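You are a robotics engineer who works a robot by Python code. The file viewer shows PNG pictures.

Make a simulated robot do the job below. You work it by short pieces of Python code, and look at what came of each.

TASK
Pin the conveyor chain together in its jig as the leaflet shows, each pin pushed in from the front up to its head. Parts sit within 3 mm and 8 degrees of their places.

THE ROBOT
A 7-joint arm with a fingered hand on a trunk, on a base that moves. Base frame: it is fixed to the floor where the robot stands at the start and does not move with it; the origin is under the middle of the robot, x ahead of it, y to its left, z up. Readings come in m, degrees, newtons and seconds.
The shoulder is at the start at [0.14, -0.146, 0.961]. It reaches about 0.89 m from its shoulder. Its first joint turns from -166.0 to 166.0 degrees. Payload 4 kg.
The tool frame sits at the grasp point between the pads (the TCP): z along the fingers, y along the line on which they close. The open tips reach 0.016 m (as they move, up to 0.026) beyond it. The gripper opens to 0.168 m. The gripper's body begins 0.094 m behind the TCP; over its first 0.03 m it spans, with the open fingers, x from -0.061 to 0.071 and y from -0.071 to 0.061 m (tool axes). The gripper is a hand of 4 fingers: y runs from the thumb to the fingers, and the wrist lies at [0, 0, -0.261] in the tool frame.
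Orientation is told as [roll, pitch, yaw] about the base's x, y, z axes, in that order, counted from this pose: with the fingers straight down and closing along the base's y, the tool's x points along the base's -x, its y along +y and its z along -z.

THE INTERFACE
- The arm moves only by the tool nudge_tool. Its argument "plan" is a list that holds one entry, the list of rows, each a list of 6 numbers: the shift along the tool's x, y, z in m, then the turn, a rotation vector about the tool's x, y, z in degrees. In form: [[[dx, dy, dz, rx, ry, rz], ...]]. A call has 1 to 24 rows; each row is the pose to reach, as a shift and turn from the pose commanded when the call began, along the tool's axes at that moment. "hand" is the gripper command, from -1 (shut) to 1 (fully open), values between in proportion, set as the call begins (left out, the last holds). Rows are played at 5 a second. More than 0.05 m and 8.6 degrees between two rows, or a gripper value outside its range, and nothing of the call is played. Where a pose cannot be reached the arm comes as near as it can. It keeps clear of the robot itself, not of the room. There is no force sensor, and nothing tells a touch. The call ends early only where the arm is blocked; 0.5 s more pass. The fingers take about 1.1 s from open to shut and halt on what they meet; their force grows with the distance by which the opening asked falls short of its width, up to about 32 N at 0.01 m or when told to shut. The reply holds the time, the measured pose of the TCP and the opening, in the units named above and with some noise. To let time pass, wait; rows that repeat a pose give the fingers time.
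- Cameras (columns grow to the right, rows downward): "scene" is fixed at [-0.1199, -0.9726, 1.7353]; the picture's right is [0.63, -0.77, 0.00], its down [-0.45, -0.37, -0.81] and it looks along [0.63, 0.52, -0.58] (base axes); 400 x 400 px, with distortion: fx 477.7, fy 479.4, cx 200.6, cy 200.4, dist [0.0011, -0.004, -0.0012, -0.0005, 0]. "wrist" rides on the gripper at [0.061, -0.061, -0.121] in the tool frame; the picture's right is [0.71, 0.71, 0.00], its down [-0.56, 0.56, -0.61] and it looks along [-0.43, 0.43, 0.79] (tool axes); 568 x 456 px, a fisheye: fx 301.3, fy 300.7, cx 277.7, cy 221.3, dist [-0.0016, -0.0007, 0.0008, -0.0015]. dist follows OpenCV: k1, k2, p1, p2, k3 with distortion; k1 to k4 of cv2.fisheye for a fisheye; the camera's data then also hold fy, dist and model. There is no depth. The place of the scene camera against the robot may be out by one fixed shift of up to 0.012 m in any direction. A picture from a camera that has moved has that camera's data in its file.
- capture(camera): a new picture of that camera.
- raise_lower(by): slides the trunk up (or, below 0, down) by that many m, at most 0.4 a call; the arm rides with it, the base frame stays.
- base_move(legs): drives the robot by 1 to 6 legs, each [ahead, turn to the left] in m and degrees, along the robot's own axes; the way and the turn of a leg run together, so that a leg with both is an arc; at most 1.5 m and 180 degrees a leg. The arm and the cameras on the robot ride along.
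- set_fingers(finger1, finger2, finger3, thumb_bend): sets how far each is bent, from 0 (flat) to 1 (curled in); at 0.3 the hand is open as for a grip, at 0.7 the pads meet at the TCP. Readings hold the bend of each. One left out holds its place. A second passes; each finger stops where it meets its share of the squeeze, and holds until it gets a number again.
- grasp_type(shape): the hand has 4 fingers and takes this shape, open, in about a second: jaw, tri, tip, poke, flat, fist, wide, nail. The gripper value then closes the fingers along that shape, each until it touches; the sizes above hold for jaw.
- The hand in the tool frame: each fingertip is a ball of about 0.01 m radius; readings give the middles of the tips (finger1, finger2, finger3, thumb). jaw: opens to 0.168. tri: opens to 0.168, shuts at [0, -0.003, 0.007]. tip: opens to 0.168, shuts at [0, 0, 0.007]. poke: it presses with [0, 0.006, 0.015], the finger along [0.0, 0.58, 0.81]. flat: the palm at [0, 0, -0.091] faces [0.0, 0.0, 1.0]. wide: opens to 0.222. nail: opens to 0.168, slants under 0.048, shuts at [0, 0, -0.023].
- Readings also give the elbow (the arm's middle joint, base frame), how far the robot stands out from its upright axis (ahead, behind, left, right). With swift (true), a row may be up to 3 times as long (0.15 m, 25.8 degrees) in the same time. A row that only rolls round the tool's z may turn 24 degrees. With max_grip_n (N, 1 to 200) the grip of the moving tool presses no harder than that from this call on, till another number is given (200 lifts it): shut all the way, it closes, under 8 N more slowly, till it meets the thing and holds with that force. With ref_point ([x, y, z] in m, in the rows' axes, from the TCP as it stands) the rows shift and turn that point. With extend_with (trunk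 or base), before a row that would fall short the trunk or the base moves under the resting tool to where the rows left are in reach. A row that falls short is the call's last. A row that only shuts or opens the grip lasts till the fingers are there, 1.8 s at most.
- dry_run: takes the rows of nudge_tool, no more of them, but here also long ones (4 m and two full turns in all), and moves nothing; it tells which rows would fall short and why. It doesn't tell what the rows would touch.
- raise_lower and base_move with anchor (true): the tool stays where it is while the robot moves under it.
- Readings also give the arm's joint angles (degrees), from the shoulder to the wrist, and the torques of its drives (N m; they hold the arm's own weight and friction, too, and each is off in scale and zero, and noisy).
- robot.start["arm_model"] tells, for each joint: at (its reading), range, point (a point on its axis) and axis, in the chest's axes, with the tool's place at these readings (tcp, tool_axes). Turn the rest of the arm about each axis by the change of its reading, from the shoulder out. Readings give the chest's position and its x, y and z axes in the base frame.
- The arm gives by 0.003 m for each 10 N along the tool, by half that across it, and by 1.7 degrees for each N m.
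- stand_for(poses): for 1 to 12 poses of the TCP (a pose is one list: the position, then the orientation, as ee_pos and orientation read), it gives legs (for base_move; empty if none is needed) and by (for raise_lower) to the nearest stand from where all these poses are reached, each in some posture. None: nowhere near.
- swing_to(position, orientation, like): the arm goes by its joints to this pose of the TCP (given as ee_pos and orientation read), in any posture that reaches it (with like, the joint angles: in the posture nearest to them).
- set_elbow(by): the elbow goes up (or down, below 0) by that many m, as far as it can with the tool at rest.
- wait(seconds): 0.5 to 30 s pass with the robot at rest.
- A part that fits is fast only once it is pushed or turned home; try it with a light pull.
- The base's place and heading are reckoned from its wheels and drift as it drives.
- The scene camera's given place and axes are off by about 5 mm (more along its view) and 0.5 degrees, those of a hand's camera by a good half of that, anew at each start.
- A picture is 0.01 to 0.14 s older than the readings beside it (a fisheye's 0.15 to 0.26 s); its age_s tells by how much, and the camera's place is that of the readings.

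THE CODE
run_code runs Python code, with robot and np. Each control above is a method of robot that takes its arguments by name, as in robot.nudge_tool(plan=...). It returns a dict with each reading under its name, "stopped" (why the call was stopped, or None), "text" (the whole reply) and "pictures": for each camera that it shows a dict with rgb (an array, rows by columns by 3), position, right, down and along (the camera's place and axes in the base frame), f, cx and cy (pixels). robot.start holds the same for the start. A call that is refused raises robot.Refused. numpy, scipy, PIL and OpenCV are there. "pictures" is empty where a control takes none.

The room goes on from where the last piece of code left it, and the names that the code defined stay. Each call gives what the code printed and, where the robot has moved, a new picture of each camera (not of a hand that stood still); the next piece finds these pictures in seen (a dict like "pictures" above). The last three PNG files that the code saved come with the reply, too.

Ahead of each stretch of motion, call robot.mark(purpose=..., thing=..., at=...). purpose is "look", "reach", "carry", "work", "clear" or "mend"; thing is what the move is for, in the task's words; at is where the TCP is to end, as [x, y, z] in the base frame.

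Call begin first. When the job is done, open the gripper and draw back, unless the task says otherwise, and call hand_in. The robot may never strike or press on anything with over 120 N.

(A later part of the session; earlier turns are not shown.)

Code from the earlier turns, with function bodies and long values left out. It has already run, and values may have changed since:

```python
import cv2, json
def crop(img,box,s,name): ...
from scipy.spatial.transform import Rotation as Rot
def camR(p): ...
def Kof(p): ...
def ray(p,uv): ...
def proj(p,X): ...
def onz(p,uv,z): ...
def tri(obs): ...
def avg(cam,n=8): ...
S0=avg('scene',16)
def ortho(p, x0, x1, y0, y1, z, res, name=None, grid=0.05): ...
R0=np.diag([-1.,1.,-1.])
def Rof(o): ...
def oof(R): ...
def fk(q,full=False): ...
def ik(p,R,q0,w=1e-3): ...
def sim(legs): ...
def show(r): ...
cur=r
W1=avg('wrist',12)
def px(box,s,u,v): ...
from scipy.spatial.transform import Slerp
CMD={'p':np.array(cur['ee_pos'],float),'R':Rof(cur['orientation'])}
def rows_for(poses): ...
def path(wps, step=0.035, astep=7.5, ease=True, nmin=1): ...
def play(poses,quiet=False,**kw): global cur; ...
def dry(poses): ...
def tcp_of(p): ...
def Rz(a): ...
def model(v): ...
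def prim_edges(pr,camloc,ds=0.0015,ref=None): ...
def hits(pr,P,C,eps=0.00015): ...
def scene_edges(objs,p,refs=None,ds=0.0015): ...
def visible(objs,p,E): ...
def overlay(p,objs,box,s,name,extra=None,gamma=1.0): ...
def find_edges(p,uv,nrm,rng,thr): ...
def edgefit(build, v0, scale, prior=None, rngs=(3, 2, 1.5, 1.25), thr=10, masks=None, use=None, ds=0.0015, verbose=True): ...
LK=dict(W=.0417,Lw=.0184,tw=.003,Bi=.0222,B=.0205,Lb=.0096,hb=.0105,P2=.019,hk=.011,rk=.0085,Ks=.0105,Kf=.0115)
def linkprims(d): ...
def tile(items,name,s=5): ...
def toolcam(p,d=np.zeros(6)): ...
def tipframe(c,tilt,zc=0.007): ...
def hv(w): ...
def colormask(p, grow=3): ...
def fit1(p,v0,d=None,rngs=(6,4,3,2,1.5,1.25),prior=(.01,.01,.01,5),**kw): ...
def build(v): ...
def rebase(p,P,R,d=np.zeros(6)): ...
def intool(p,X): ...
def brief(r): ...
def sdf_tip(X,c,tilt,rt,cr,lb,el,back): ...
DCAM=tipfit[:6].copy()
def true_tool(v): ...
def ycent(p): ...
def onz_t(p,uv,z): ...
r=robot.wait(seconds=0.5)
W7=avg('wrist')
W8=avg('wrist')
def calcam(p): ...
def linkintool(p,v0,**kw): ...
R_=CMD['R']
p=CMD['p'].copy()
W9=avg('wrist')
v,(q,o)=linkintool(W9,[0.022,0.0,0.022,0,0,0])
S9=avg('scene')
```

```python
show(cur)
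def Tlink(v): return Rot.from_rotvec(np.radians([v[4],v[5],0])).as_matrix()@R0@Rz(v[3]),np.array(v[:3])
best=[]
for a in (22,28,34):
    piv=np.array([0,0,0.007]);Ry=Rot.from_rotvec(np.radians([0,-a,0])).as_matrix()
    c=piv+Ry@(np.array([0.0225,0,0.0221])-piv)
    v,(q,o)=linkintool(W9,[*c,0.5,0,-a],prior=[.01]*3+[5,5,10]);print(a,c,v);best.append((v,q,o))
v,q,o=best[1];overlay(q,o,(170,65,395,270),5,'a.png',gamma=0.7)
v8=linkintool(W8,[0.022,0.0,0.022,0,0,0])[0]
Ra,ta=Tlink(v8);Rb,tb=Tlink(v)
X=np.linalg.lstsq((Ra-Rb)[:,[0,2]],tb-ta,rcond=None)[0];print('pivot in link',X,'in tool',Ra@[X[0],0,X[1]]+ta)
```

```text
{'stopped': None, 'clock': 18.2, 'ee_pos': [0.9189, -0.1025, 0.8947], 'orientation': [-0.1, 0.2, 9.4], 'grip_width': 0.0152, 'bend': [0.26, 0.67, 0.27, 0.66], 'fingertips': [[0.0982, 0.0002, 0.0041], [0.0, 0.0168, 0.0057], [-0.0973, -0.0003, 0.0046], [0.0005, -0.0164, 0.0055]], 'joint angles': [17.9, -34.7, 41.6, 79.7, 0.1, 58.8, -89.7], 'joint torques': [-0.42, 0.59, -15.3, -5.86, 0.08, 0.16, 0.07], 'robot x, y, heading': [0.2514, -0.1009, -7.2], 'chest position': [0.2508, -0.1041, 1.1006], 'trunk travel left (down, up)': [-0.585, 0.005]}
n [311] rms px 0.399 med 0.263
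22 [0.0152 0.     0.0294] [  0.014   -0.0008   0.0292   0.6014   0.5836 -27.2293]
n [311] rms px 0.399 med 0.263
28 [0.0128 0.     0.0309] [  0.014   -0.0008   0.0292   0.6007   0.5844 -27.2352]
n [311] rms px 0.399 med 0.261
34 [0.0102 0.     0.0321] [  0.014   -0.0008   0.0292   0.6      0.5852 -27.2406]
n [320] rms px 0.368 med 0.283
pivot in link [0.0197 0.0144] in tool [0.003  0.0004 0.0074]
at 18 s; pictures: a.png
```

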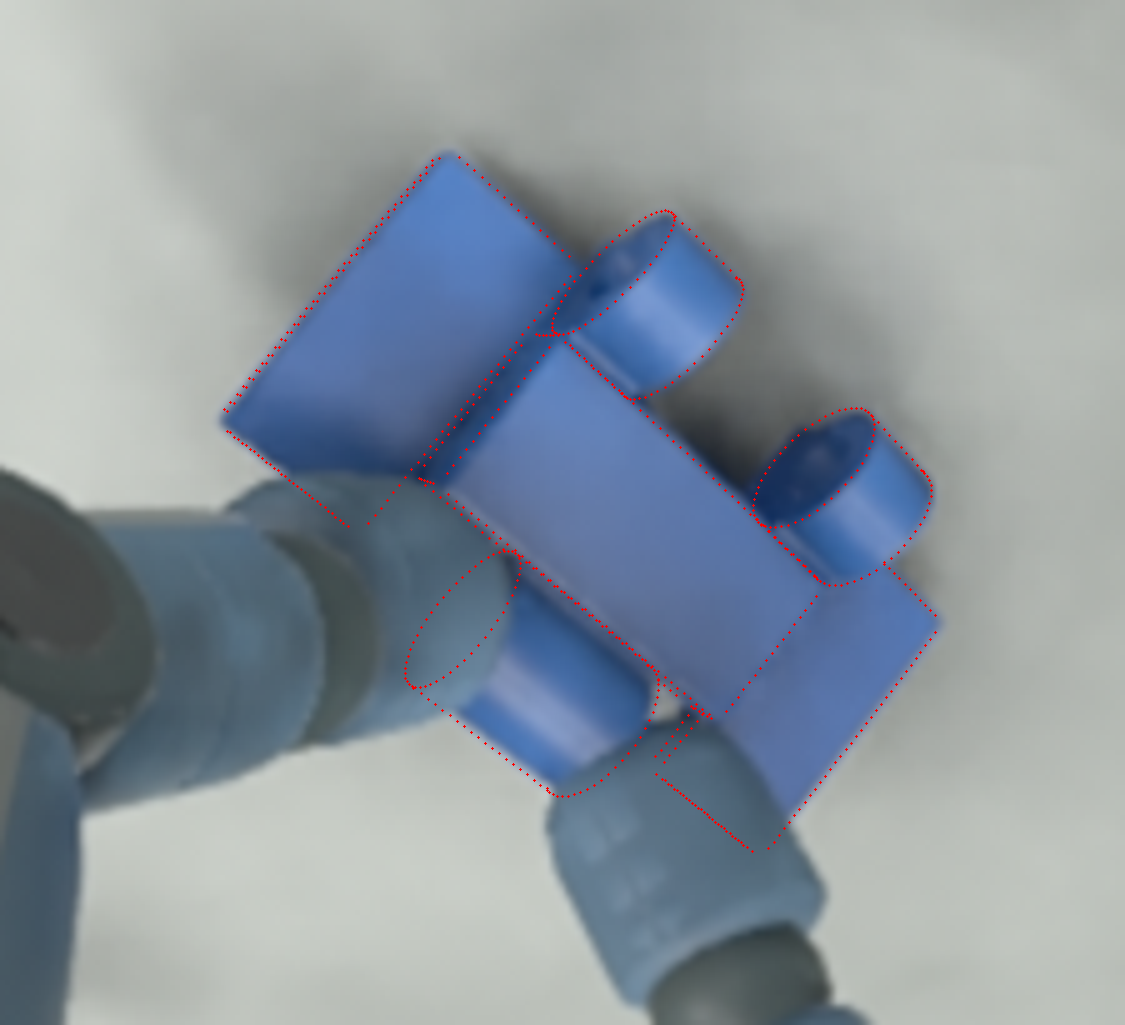

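```python
robot.mark(purpose='mend',thing='first blue link',at=[0.9175,-0.1025,0.874])
R_=CMD['R'];p=CMD['p'].copy();p[2]=0.874
play([(p+[0,0,z],R_) for z in (0.012,0.004,-0.0005)],quiet=True);brief(cur)
play([(p+[0,0,-0.0005],R_)]*2,hand=-1,max_grip_n=200,quiet=True);brief(cur);print(cur['bend'])
W10=avg('wrist',4);v,(q,o)=linkintool(W10,[0.022,0.0,0.022,0.6,0,0]);print(v)
play([(p+[0,0,z],R_) for z in (0.004,0.009,0.010,0.010)],quiet=True);brief(cur);print(cur['bend'])
W11=avg('wrist',4)
for a in (0,12):
    piv=np.array([0.003,0,0.0074]);Ry=Rot.from_rotvec(np.radians([0,-a,0])).as_matrix()
    c=piv+Ry@(v[:3]-piv)
    v2,(q,o)=linkintool(W11,[*c,0.5,0,-a],prior=[.01]*3+[5,5,10]);print(a,v2)
overlay(q,o,(170,65,395,270),5,'a.png',gamma=0.7)
```

```text
z 0.8724 cmd 0.8735 tau [-15.46, -5.25, 0.1, -0.01] tips [0.0, 0.0168, 0.0057] [0.0005, -0.0164, 0.0055] w 0.0152
z 0.8722 cmd 0.8735 tau [-15.55, -5.39, 0.03, 0.11] tips [0.0, 0.0168, 0.0057] [0.0004, -0.015, 0.0047] w 0.0162
[0.26, 0.67, 0.27, 0.66]
n [321] rms px 0.381 med 0.281
[0.0227 0.0002 0.0214 0.5736 0.6518 0.1661]
z 0.8846 cmd 0.884 tau [-15.54, -5.68, 0.08, 0.15] tips [0.0, 0.0168, 0.0057] [0.0004, -0.015, 0.0047] w 0.0162
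[0.27, 0.67, 0.27, 0.66]
n [347] rms px 0.446 med 0.317
0 [  0.0188   0.0002   0.0264   0.6753   1.3612 -12.396 ]
n [347] rms px 0.446 med 0.312
12 [  0.0188   0.0002   0.0264   0.6675   1.3634 -12.4657]
at 21 s; pictures: scene, wrist, a.png
```

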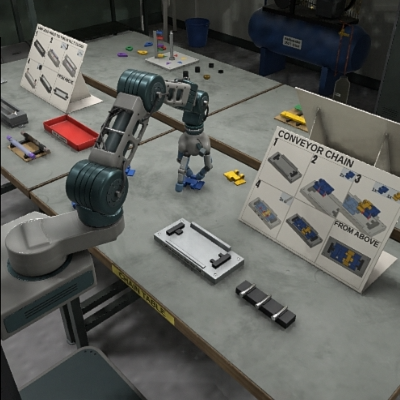

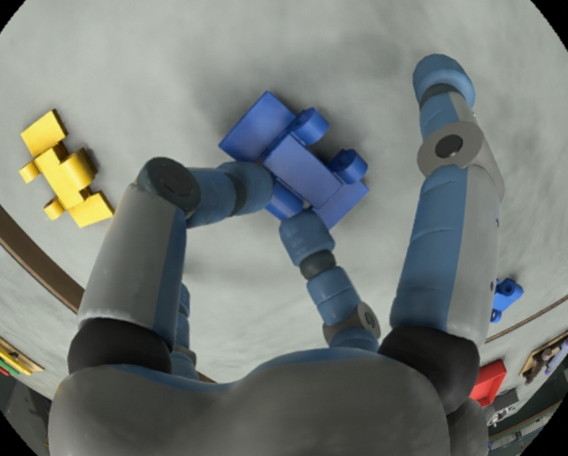

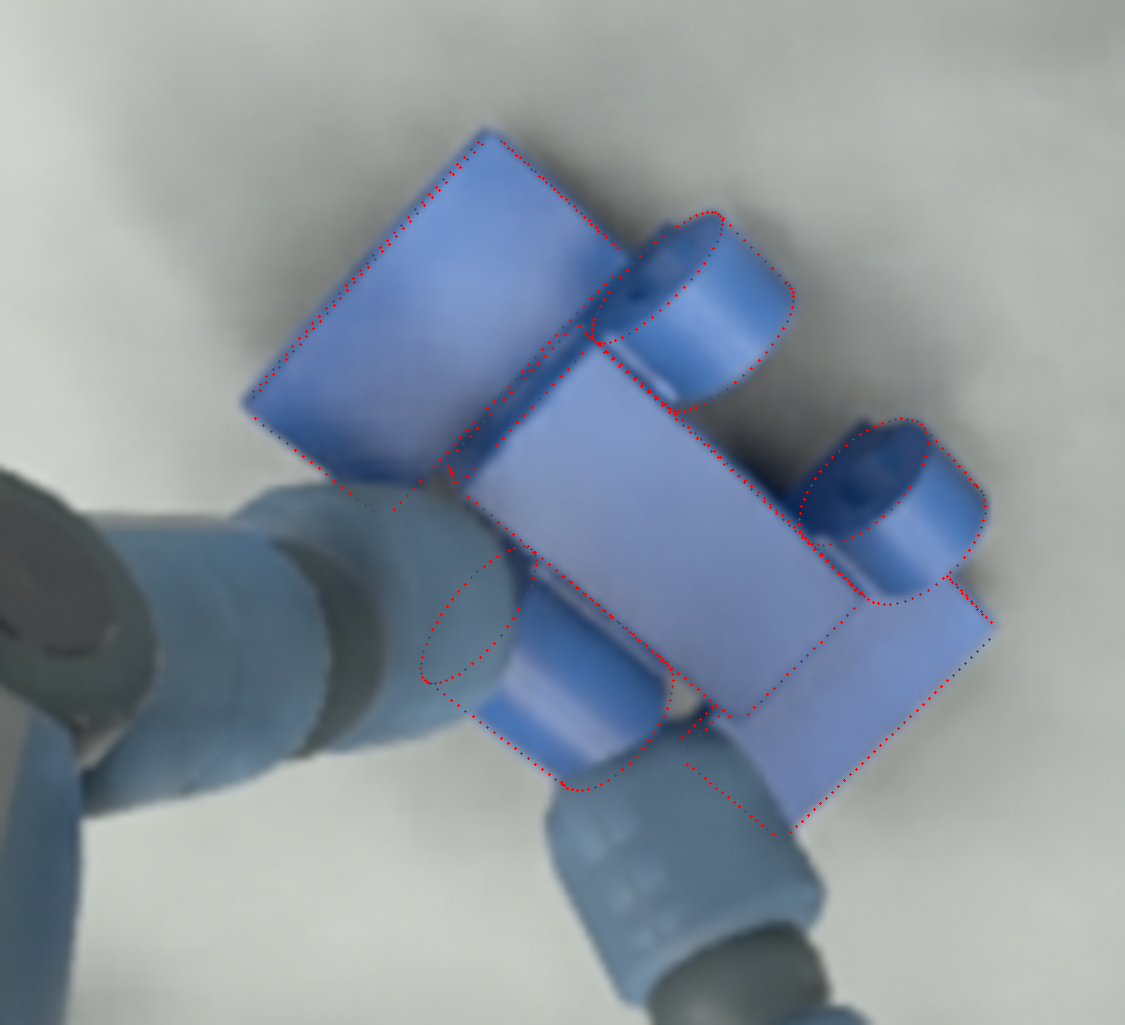

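```python
robot.mark(purpose='carry',thing='first blue link',at=[0.66,-0.32,0.93])
r=robot.set_fingers(finger1=0.0,finger3=0.0);cur=r;show(r)
W12=avg('wrist',4);v3,(q,o)=linkintool(W12,v2,prior=[.01]*3+[5,5,10]);print(v3)
```

```text
{'stopped': None, 'clock': 21.8, 'ee_pos': [0.9184, -0.1031, 0.8845], 'orientation': [-0.1, 0.3, 9.4], 'grip_width': 0.1131, 'bend': [0.03, 0.67, 0.02, 0.67], 'fingertips': [[0.1253, 0.0005, -0.0144], [0.0004, 0.015, 0.0062], [-0.1258, 0.0006, -0.0139], [-0.0002, -0.0167, 0.0072]], 'joint angles': [17.8, -34.7, 42.5, 80.3, 0.1, 57.5, -89.8], 'joint torques': [0.05, 0.35, -15.42, -5.43, 0.11, 0.09, 0.09], 'robot x, y, heading': [0.2514, -0.1009, -7.2], 'chest position': [0.2508, -0.1041, 1.1006], 'trunk travel left (down, up)': [-0.585, 0.005]}
n [357] rms px 0.387 med 0.27
[  0.0186   0.0002   0.0272   0.3346  -2.0024 -13.2648]
at 22 s; pictures: scene, wrist
```

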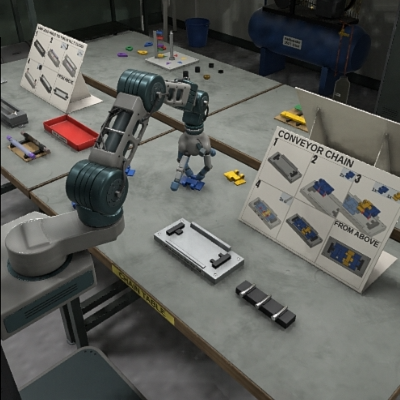

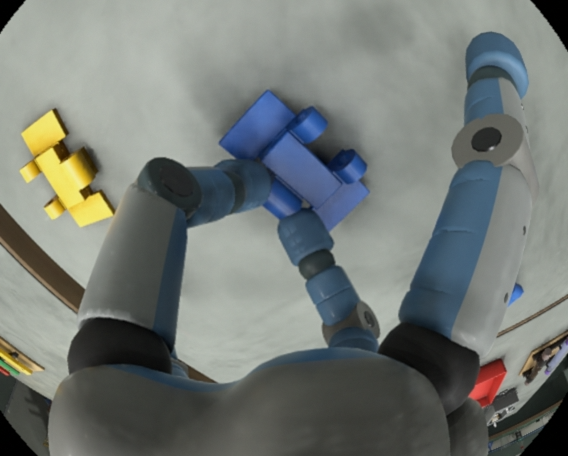

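```python
R_=CMD['R'];p=CMD['p'].copy()
play([(p+R_@np.array([dx,0,-dz]),R_) for dx,dz in ((0.002,0.007),(0.007,0.017),(0.015,0.027),(0.026,0.036),(0.034,0.043),(0.036,0.046),(0.036,0.046))],quiet=True);brief(cur)
W13=avg('wrist',4)
def hang_guess(a,piv=(0.0005,0,0.0068),c0=(0.0227,0.0,0.0218)):
    piv=np.array(piv);return [*(piv+Rot.from_rotvec(np.radians([0,-a,0])).as_matrix()@(np.array(c0)-piv)),0,0,-a]
def Rl(v): return Rot.from_euler('yxz',[v[5],v[4],-v[3]],degrees=True).as_matrix()@R0
def linkintool(p,v0,**kw):
    q=calcam(p)
    def bld(v): return [(q,[(Rl(v),np.array(v[:3]),linkprims(LK))])]
    v=edgefit(bld,v0,[.001]*3+[1]*3,prior=kw.pop('prior',[.01]*3+[5,5,10]),rngs=kw.pop('rngs',(6,4,3,2,1.5,1.25)),**kw)
    return v,bld(v)[0]
for a in (45,55,65,75):
    v3,(q,o)=linkintool(W13,hang_guess(a));print(a,v3)
crop(W13['rgb'],(150,65,395,290),4,'a.png')
S=avg('scene',4);crop(S['rgb'],(155,140,225,200),14,'b.png')
```

```text
z 0.9296 cmd 0.93 tau [-13.78, -5.8, 0.01, 0.17] tips [0.0004, 0.015, 0.0062] [-0.0002, -0.0167, 0.0072] w 0.1138
n [101] rms px 0.307 med 0.145
45 [  0.0064   0.0005   0.0309   3.2962  -7.1339 -51.8845]
n [92] rms px 0.306 med 0.149
55 [  0.0028  -0.0004   0.0219   3.4816  -6.9024 -73.0883]
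n [89] rms px 0.231 med 0.139
65 [ -0.0002   0.0008   0.0309   1.7986  -6.428  -70.9168]
n [60] rms px 0.356 med 0.233
75 [ -0.0112   0.002    0.0354   1.8106  -5.7957 -73.4537]
at 24 s; pictures: scene, wrist, a.png, b.png
```

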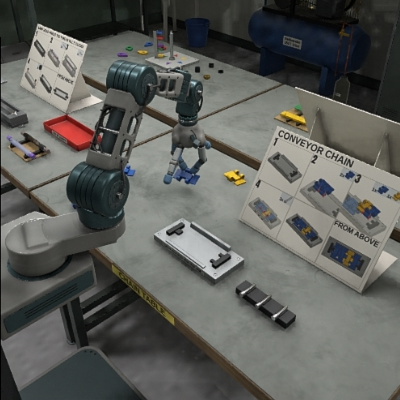

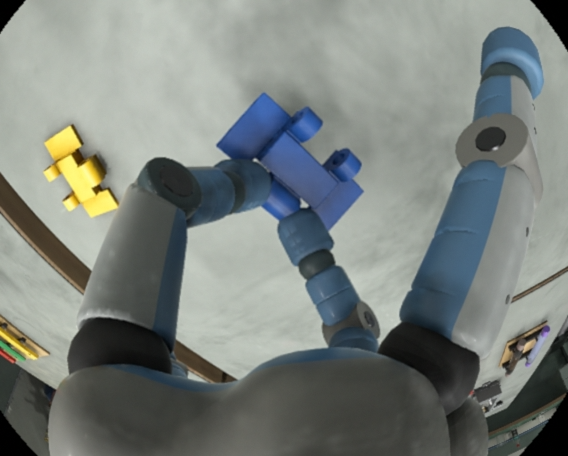

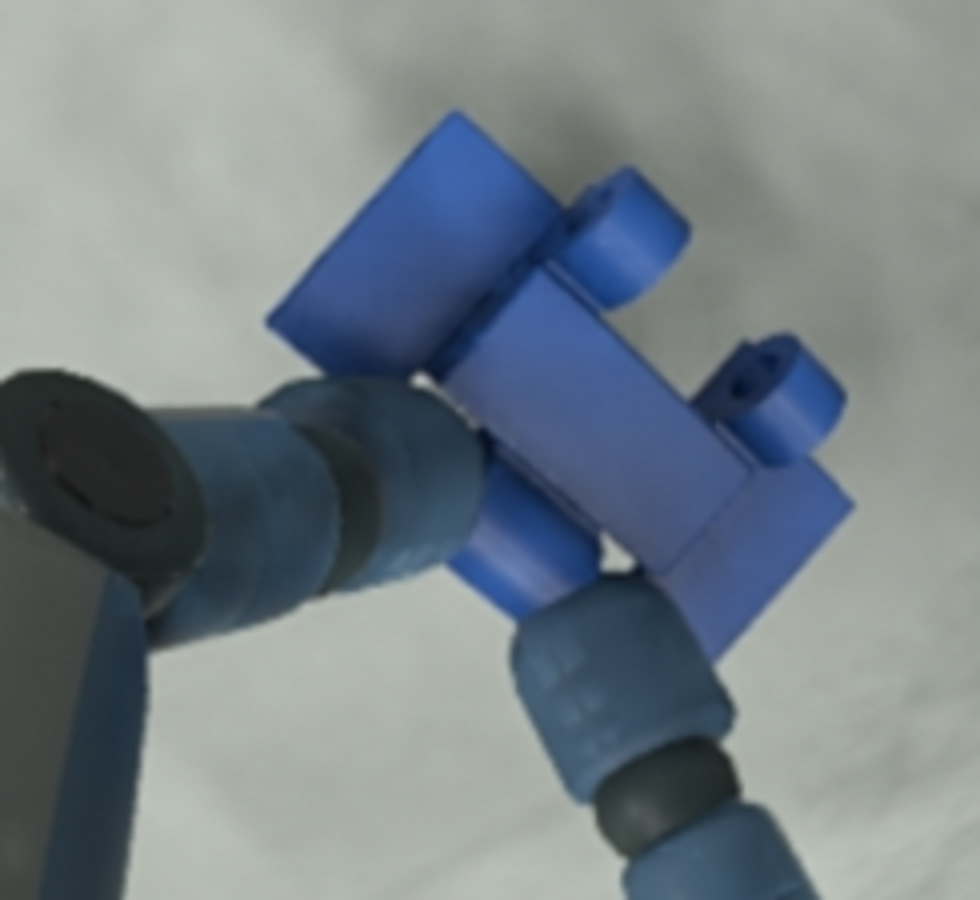

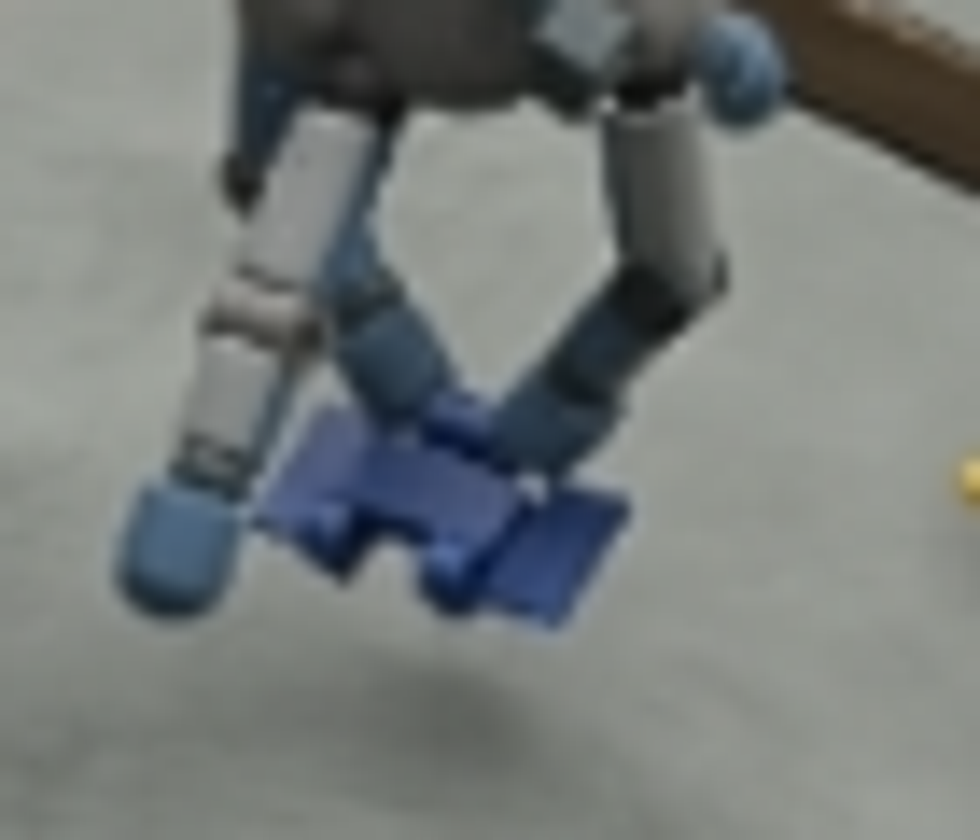

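```python
for a in (15,20,25):
    v3,(q,o)=linkintool(W13,hang_guess(a));print(a,v3)
overlay(q,o,(170,65,395,270),5,'a.png',gamma=0.7)
# jig model from the earlier pictures; jig frame: x along the chain (left->right, fork->single), y to the back, z up from its floor
JG=dict(Lp=.125,Wp=.0555,hp=.015,Lf=.075,yf=.042,tf=.01,hf=.017,xe=.085,te=.015,We=.031,he=.010,lt=.015,wt=.0098,ht=.006,yi=.0108,yo=.0205,yr=.042,tr=.01,hr=.0025)
def jigprims(d):
    Lp,Wp,hp,Lf,yf,tf,hf,xe,te,We,he,lt,wt,ht,yi,yo,yr,tr,hr=[d[k] for k in JK]
    return [('b',(-Lp,-Wp,-hp),(Lp,Wp,0)),('b',(-Lf,yf,0),(Lf,yf+tf,hf)),('b',(-xe-te,-We,0),(-xe,We,he)),('b',(xe,-We,0),(xe+te,We,he)),
     ('b',(-xe,-wt,0),(-xe+lt,wt,ht)),('b',(xe-lt,yi,0),(xe,yo,ht)),('b',(xe-lt,-yo,0),(xe,-yi,ht)),('b',(-Lf,-yr-tr,0),(Lf,-yr,hr))]
JK=list(JG)
def cal(p):
    P,R=tcp_of(p);q=rebase(p,P,R,DCAM);q['mask']=colormask(p);return q
W1c=cal(W1)
def bj(v): return [(W1c,[(Rz(v[3]),np.array([v[0],v[1],v[2]]),jigprims(JG))])]
vj=edgefit(bj,[0.654,-0.334,0.867,-97],[.001]*3+[1],prior=[.01,.01,.001,3],rngs=(5,3,2,1.5));print(vj)
overlay(W1c,bj(vj)[0][1],(120,20,310,210),6,'b.png')
```

```text
n [294] rms px 0.428 med 0.306
15 [  0.0162  -0.0005   0.0286   0.4119  -1.6659 -19.666 ]
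n [296] rms px 0.425 med 0.296
20 [  0.0162  -0.0005   0.0286   0.3984  -1.6865 -19.5293]
n [296] rms px 0.424 med 0.294
25 [  0.0162  -0.0005   0.0286   0.406   -1.7102 -19.4229]
n [1267] rms px 0.586 med 0.397
[  0.6539  -0.3355   0.8669 -97.3117]
at 24 s; pictures: a.png, b.png
```

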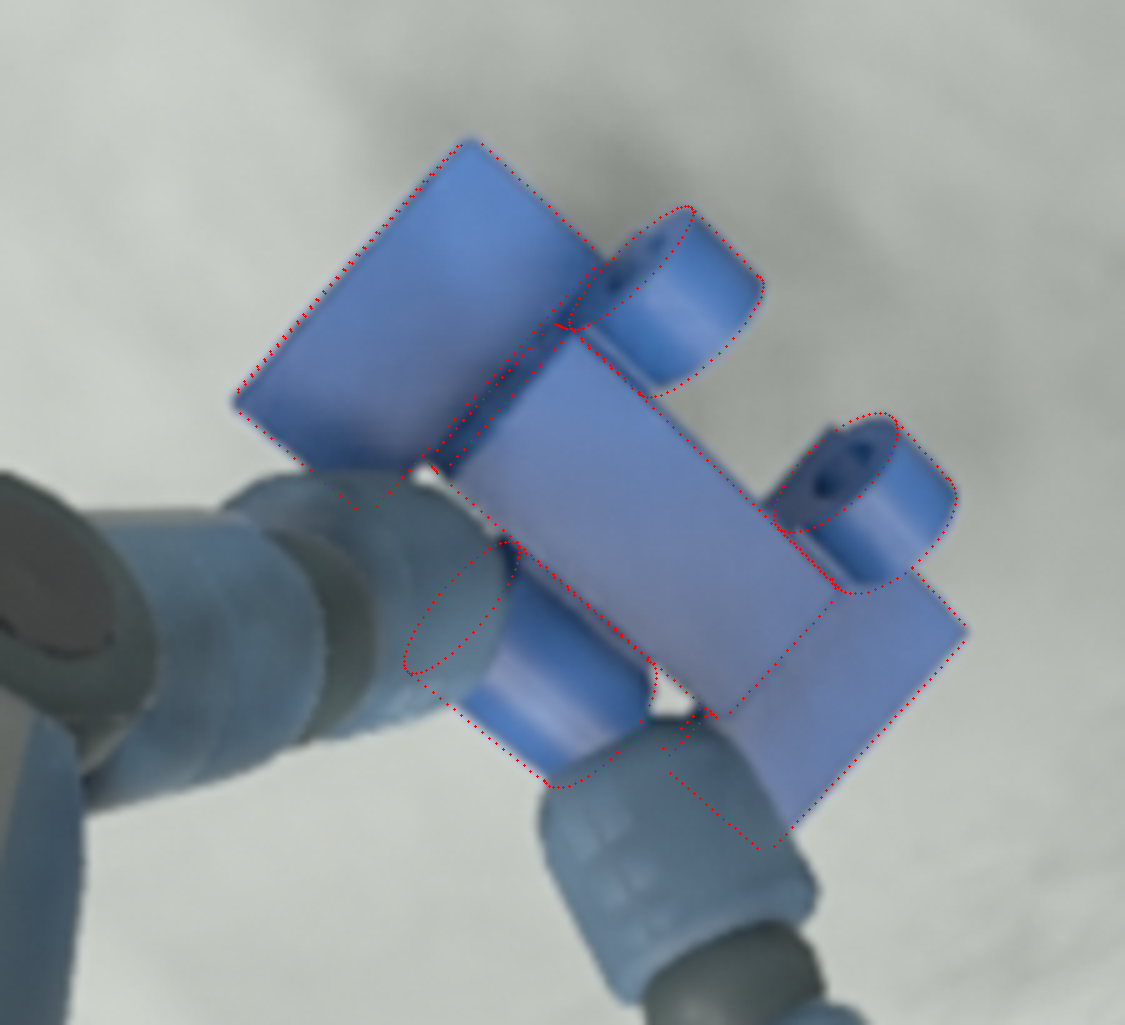

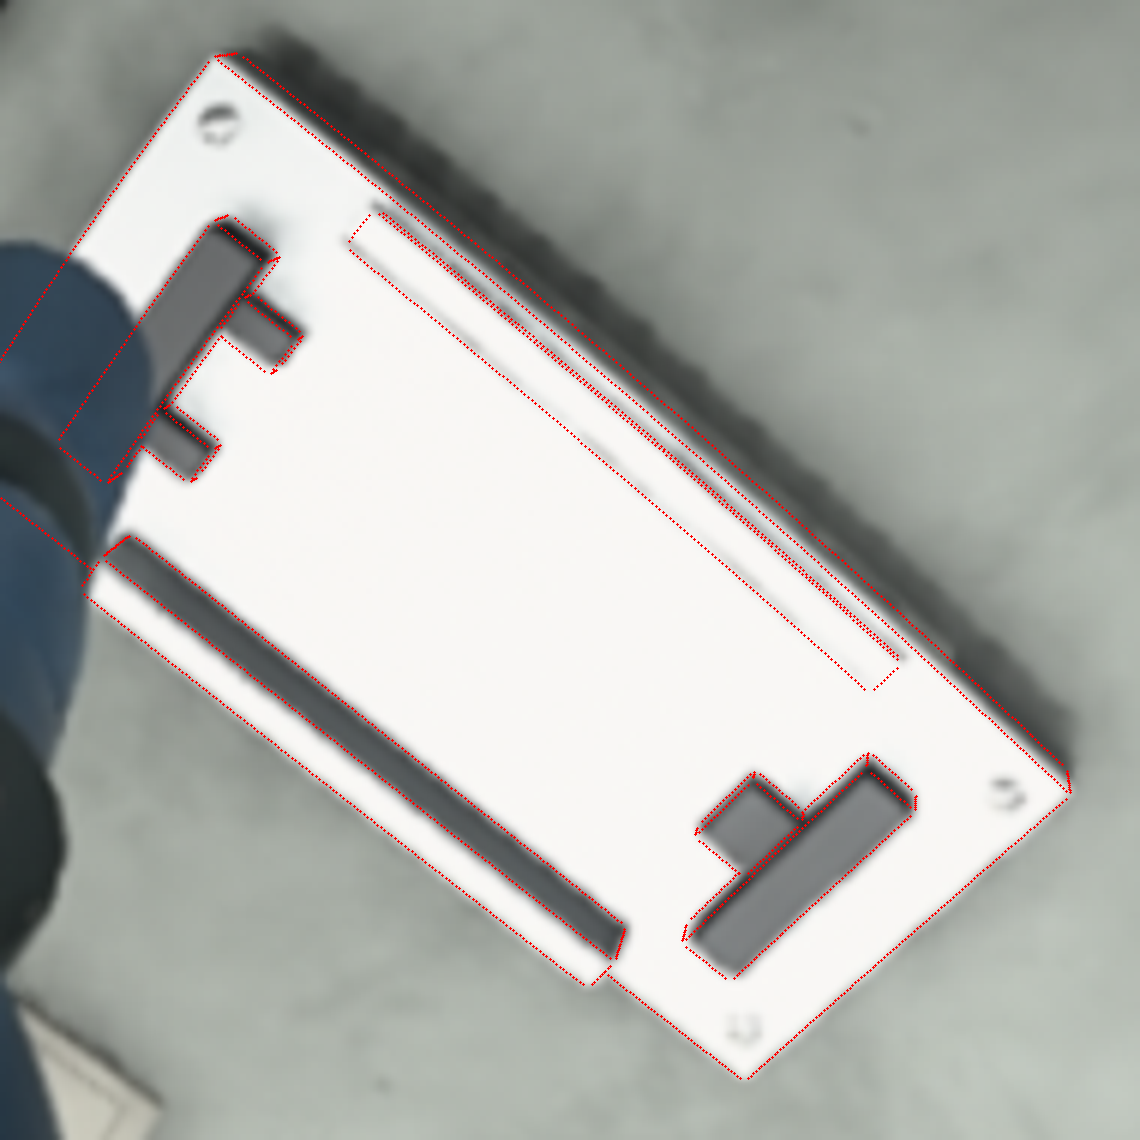

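```python
J0=np.array([0.6539,-0.3355,0.8669]);JA=-97.3
def jig(x,y=0,z=0): return J0+Rz(JA)@np.array([x,y,z])
LB=np.array([0.835,-0.3375,0.853]);ny=np.array([0.125,0.992,0]);d=ray(S0,(277,126))[0]
LT=S0['position']+d*((LB-S0['position'])@ny/(d@ny));print('leaflet top left',LT)
LP=np.array([LB+a*(LT-LB)-b*ny for a in np.linspace(0,1,30) for b in np.linspace(0,0.4,40)]+[LB+a*(LT-LB)+c*np.array([.992,-.125,0]) for a in np.linspace(0,1,15) for c in np.linspace(0,0.25*(1-a),12)])
HP=np.array([[sx*r_*(1-k),sx*r_*k,z_] for sx in(1,-1) for k,lst in((0,[(0.128,-0.015),(0.09,-0.06),(0.06,-0.11)]),(1,[(0.065,0.007),(0.075,-0.045),(0.06,-0.11)])) for r_,z_ in lst]+[[0.075,-0.075,-0.14],[0,0,-0.2]])
def clear(poses): return round(min(np.linalg.norm((HP@R.T+p)[:,None]-LP[None],axis=2).min() for p,R in poses)-0.013,3)
def smooth(wps,n=8):
    # corner-cutting of a polyline (keeps both ends)
    P=[np.r_[CMD['p'],0.]]+[np.r_[w[0],i+1.] for i,w in enumerate(wps)]
    sl=Slerp(np.arange(len(wps)+1),Rot.from_matrix(np.array([CMD['R']]+[w[1] for w in wps])))
    for it in range(3):
        Q=[P[0]]
        for i in range(len(P)-1):
            if i>0: Q.append(.75*P[i]+.25*P[i+1])
            if i<len(P)-2: Q.append(.25*P[i]+.75*P[i+1])
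        P=Q+[P[-1]]
    return [(q[:3],sl(q[3]).as_matrix()) for q in P[1:]]
tgt=jig(-0.030,0,0.068)
pp=path(smooth([([0.84,-0.115,0.965],Rof([0,0,-3])),([0.70,-0.18,0.975],Rof([0,0,-58])),(jig(-0.04,0,0.10),Rof([0,0,-94])),(tgt,Rof([0,0,JA]))]),step=0.03,astep=7)
pp+= [pp[-1]]*2
print(len(pp),clear(pp));dry(pp)
robot.mark(purpose='carry',thing='first blue link',at=jig(-0.033,0,0.022).round(4).tolist())
if len(pp)<=24 and clear(pp)>0.03:
    play(pp)
    W14=avg('wrist',6);v3,(q,o)=linkintool(W14,v3);print(v3)
    crop(W14['rgb'],(100,0,460,330),3,'a.png')
```

```text
leaflet top left [ 0.9824 -0.3561  1.1104]
20 0.101
every row is in reach
fingertips at the last pose, as now bent (base frame): [[0.674, -0.181, 0.951], [0.673, -0.308, 0.93], [0.642, -0.431, 0.951], [0.641, -0.304, 0.929]]
{'stopped': None, 'clock': 27.6, 'ee_pos': [0.6575, -0.3069, 0.9352], 'orientation': [0.1, -0.1, -97.2], 'grip_width': 0.1138, 'bend': [0.0, 0.68, 0.0, 0.67], 'fingertips': [[0.1258, 0.0003, -0.0148], [0.0004, 0.015, 0.0062], [-0.1261, 0.0005, -0.0153], [-0.0002, -0.0167, 0.0072]], 'joint angles': [43.0, -34.4, -4.3, 137.5, 0.2, 46.8, -8.7], 'joint torques': [-0.47, 0.75, -5.87, -5.02, 0.01, 0.15, 0.1], 'robot x, y, heading': [0.2514, -0.1009, -7.2], 'chest position': [0.2505, -0.1043, 1.1002], 'trunk travel left (down, up)': [-0.585, 0.005]}
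cmd [ 0.6577 -0.3057  0.9349] [  0.    0.  -97.3] err mm [-0.2 -1.2  0.3]
n [297] rms px 0.44 med 0.298
[  0.0133  -0.0006   0.0296   0.1401  -1.5317 -29.8082]
at 28 s; pictures: scene, wrist, a.png
```

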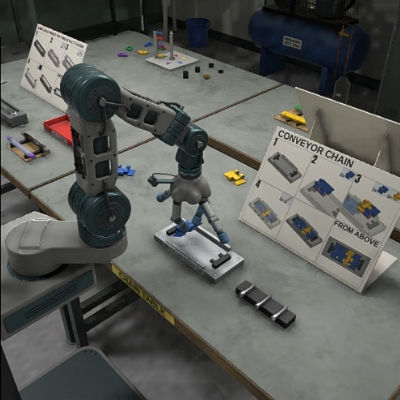

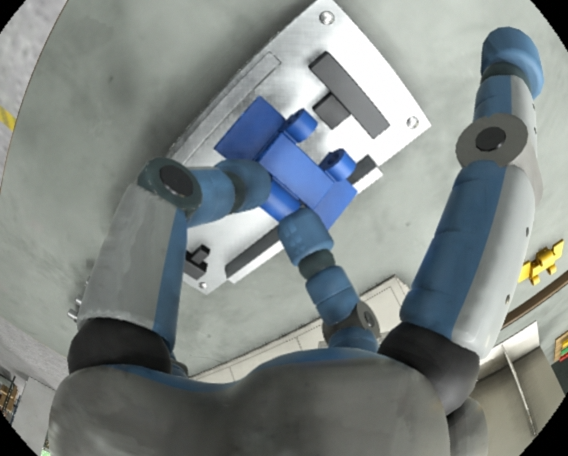

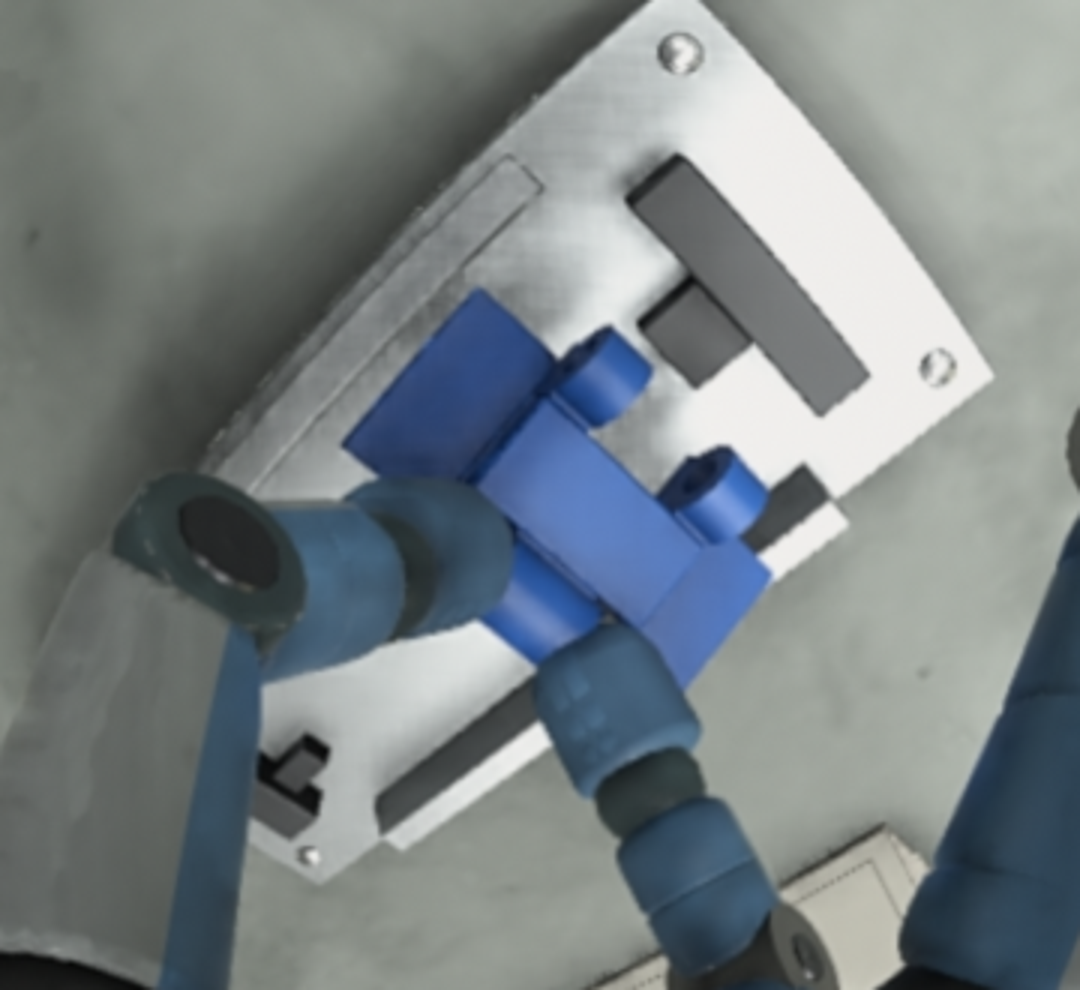

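```python
def polymask(polys,grow=3):
    m=np.zeros((456,568),np.uint8)
    for pl in polys: cv2.fillPoly(m,[np.array(pl,np.int32)],1)
    return cv2.dilate(m,np.ones((2*grow+1,)*2,np.uint8))>0
HAND_SHUT=polymask([[(137,178),(145,162),(165,156),(190,166),(215,166),(225,160),(250,160),(268,172),(272,190),(258,206),(232,212),(188,227),(185,280),(178,340),(190,378),(240,378),(280,355),(325,347),(318,315),(300,275),(278,232),(282,215),(305,205),(322,215),(335,245),(360,295),(378,312),(382,340),(400,315),(430,230),(460,165),(456,135),(472,110),(482,70),(484,30),(530,25),(548,60),(540,180),(510,310),(490,370),(500,456),(45,456),(50,380),(75,310),(100,235)]])
def calcam(p):
    q=toolcam(p,DCAM);q['mask']=colormask(p)|HAND_SHUT;return q
def calbase(p):
    P,R=tcp_of(p);q=rebase(p,P,R,DCAM);q['mask']=colormask(p)|HAND_SHUT;return q
def Rj(v): return Rot.from_euler('zxy',[v[3],v[4],v[5]],degrees=True).as_matrix()
W14c=rebase(W14,CMD['p'],CMD['R'],DCAM);W14c['mask']=colormask(W14)|HAND_SHUT
held=(CMD['R']@Rl(v3),CMD['p']+CMD['R']@v3[:3],linkprims(LK))
def bj(v): return [(W14c,[(Rj(v),np.array(v[:3]),jigprims(JG)),held])]
only0=lambda n,E:E[:,6]==0
vj2=edgefit(bj,list(vj)+[0,0],[.001]*3+[1]*3,prior=[.01,.01,.01,3,.3,.3],rngs=(8,6,4,3,2,1.5),use=only0);print(vj2)
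W1c['w']=0.5
def bj(v):
    d=jigprims(dict(zip(JK,v[12:])))
    return [(W14c,[(Rj(v[:6]),np.array(v[:3]),d),held]),(W1c,[(Rj(v[6:12]),np.array(v[6:9]),d)])]
v=edgefit(bj,list(vj2)+list(vj)+[0,0]+[JG[k] for k in JK],([.001]*3+[1]*3)*2+[.001]*len(JK),prior=[.01,.01,.0003,3,.1,.1]+[.01,.01,.001,3,.1,.1]+[.002]*len(JK),rngs=(3,2,1.5,1.25),use=only0,ds=0.002)
print(v[:12],{k:float(round(x*1e3,2)) for k,x in zip(JK,v[12:])})
overlay(W14c,bj(v)[0][1],(220,0,440,200),5,'a.png')
overlay(W14c,bj(v)[0][1],(150,130,330,300),6,'b.png')
vJ=v.copy()
```

```text
n [831] rms px 0.568 med 0.36
[  0.6532  -0.3333   0.8684 -97.5132  -0.5368  -0.5838]
n [725, 1099] rms px 0.243 med 0.132
[  0.6532  -0.3338   0.8685 -97.4214   0.0127   0.0022   0.6535  -0.3356   0.8666 -97.264    0.089   -0.0323] {'Lp': 125.01, 'Wp': 55.74, 'hp': 1.88, 'Lf': 76.66, 'yf': 42.25, 'tf': 8.13, 'hf': 19.8, 'xe': 85.88, 'te': 14.61, 'We': 29.64, 'he': 11.68, 'lt': 16.21, 'wt': 8.7, 'ht': 7.8, 'yi': 12.12, 'yo': 20.61, 'yr': 42.83, 'tr': 8.83, 'hr': 2.81}
at 28 s; pictures: a.png, b.png
```

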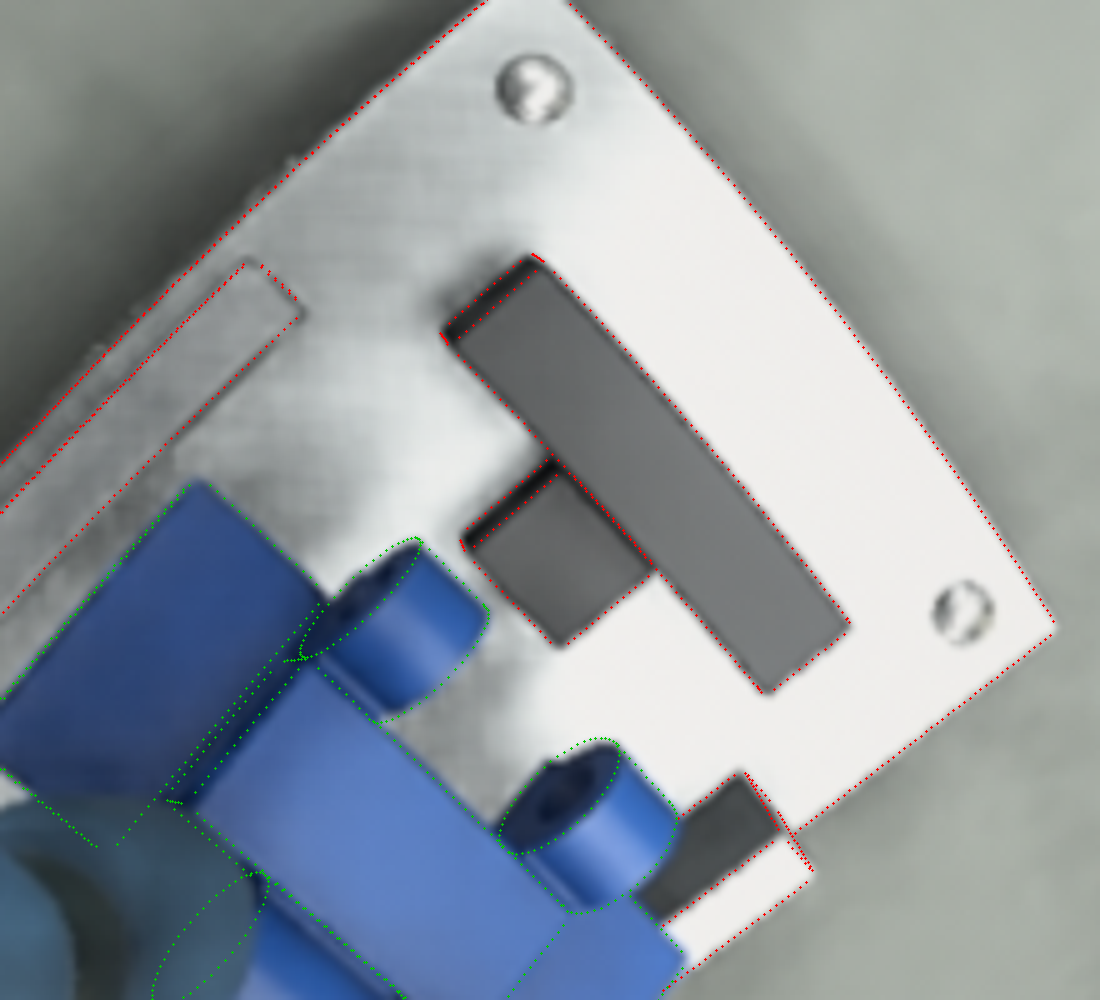

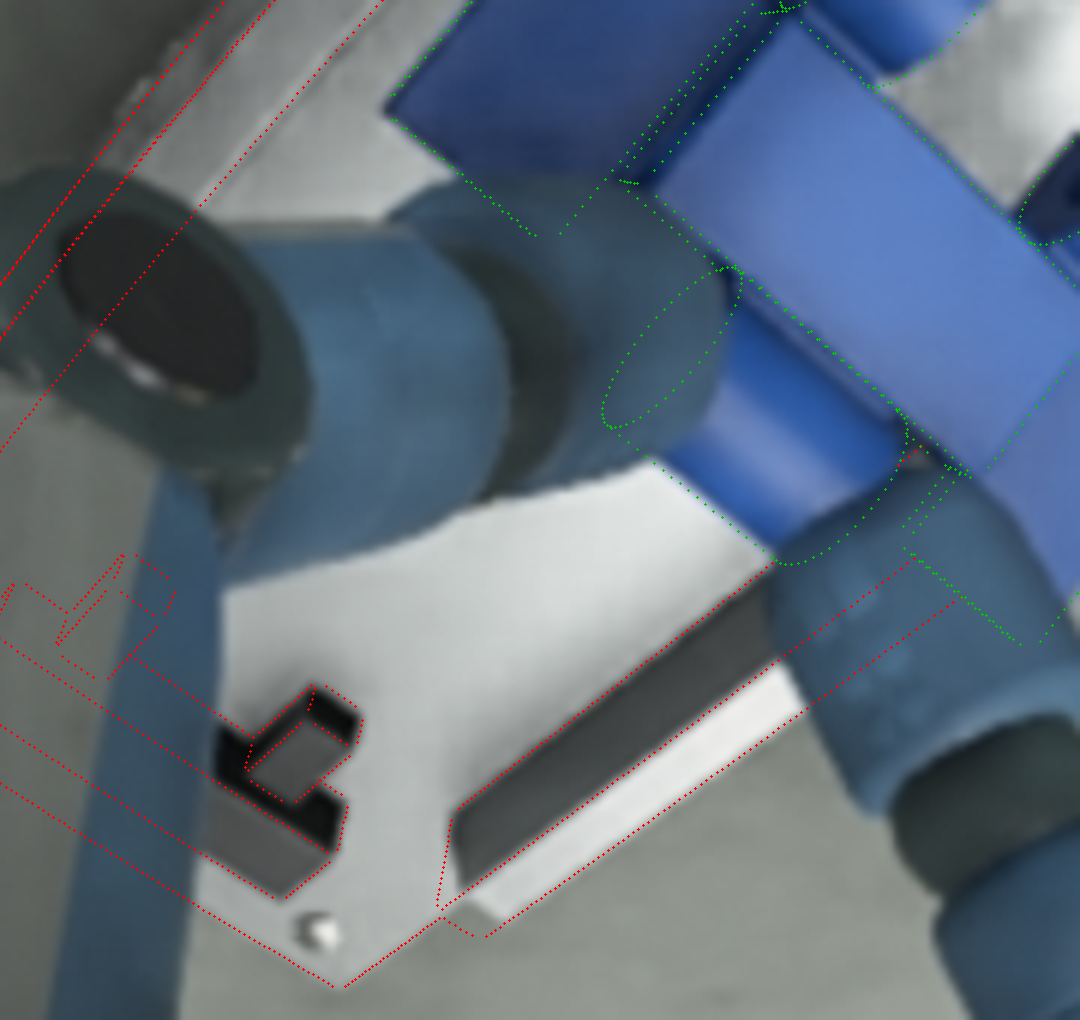

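```python
_pe=prim_edges;_hits=hits
def prim_edges(pr,camloc,ds=0.0015,ref=None):
    if pr[0]=='l':
        a,b=np.array(pr[1]),np.array(pr[2]);L=np.linalg.norm(np.array(ref[2])-np.array(ref[1]));n=max(2,int(L/ds));t=(np.arange(n)+.5)/n
        return np.c_[a+t[:,None]*(b-a),np.tile((b-a)/np.linalg.norm(b-a),(n,1))]
    return _pe(pr,camloc,ds,ref)
def hits(pr,P,C,eps=0.00015):
    return np.zeros(len(P),bool) if pr[0]=='l' else _hits(pr,P,C,eps)
JG={k:x*0.99 for k,x in zip(JK,vJ[12:])};JG.update(hf=.0135,sl=.004,tf=.012,hp=.018);JK=list(JG)
def jigprims(d):
    Lp,Wp,hp,Lf,yf,tf,hf,xe,te,We,he,lt,wt,ht,yi,yo,yr,tr,hr,sl=[d[k] for k in JK]
    P=[('l',(-Lp,s*Wp,0),(Lp if s<0 else -Lf-.004,s*Wp,0)) for s in(1,-1)]+[('l',(Lf+.012,Wp,0),(Lp,Wp,0))]+[('l',(s*Lp,-Wp,0),(s*Lp,Wp,0)) for s in(1,-1)]
    P+=[('l',(-Lf,y,z),(Lf,y,z)) for y,z in((yf,0),(yf+sl,hf),(yf+tf,hf),(-yr,hr))]
    P+=[('l',(s*Lf,yf,0),(s*Lf,yf+sl,hf)) for s in(1,-1)]
    return P+[('b',(-xe-te,-We,0),(-xe,We,he)),('b',(xe,-We,0),(xe+te,We,he)),('b',(-xe,-wt,0),(-xe+lt,wt,ht)),('b',(xe-lt,yi,0),(xe,yo,ht)),('b',(xe-lt,-yo,0),(xe,-yi,ht))]
def bj(v):
    d=jigprims(dict(zip(JK,v[12:])))
    return [(W14c,[(Rj(v[:6]),np.array(v[:3]),d),held]),(W1c,[(Rj(v[6:12]),np.array(v[6:9]),d)])]
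a=vJ[:12].copy();a[2]=a[8]=0.8702
a[:2]=W14c['position'][:2]+0.99*(a[:2]-W14c['position'][:2]);a[6:8]=W1c['position'][:2]+0.99*(a[6:8]-W1c['position'][:2])
v=edgefit(bj,list(a)+[JG[k] for k in JK],([.001]*3+[1]*3)*2+[.001]*len(JK),prior=[.01,.01,.00005,3,.1,.1]+[.01,.01,.001,3,.1,.1]+[.002]*len(JK),rngs=(3,2,1.5,1.25),use=only0,ds=0.002)
print(v[:12],{k:float(round(x*1e3,2)) for k,x in zip(JK,v[12:])})
overlay(W14c,bj(v)[0][1],(150,0,440,300),4,'b.png')
vJ=v.copy();JG=dict(zip(JK,v[12:]));J0=v[:3].copy();JA=v[3]
def injig(R,t,Rj_,tj):
    Rr=Rj_.T@R;tr=Rj_.T@(t-tj);g=lambda x,z:((tr+Rr@np.array([x,0,z]))*1e3).round(2)
    e=Rot.from_matrix(Rr).as_euler('yxz',degrees=True).round(2)
    return dict(fork=g(-LK['P2'],LK['hk']),single=g(LK['P2'],LK['hk']),pitch_roll_yaw=e)
print(injig(held[0],held[1],Rj(v[:6]),v[:3]))
```

```text
n [547, 820] rms px 0.201 med 0.098
[  0.6528  -0.3331   0.8702 -97.3401   0.1627   0.2809   0.652   -0.3355   0.8697 -97.2715   0.0703  -0.4218] {'Lp': 124.03, 'Wp': 55.28, 'hp': 18.0, 'Lf': 76.32, 'yf': 41.83, 'tf': 11.57, 'hf': 14.31, 'xe': 85.33, 'te': 14.49, 'We': 29.36, 'he': 11.38, 'lt': 16.1, 'wt': 8.64, 'ht': 7.59, 'yi': 11.89, 'yo': 20.29, 'yr': 42.29, 'tr': 8.75, 'hr': -0.02, 'sl': 3.24}
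{'fork': array([-61.52,   0.61,  33.07]), 'single': array([-29.37,   0.12,  51.57]), 'pitch_roll_yaw': array([-29.93,   1.83,   0.18])}
at 28 s; pictures: b.png
```

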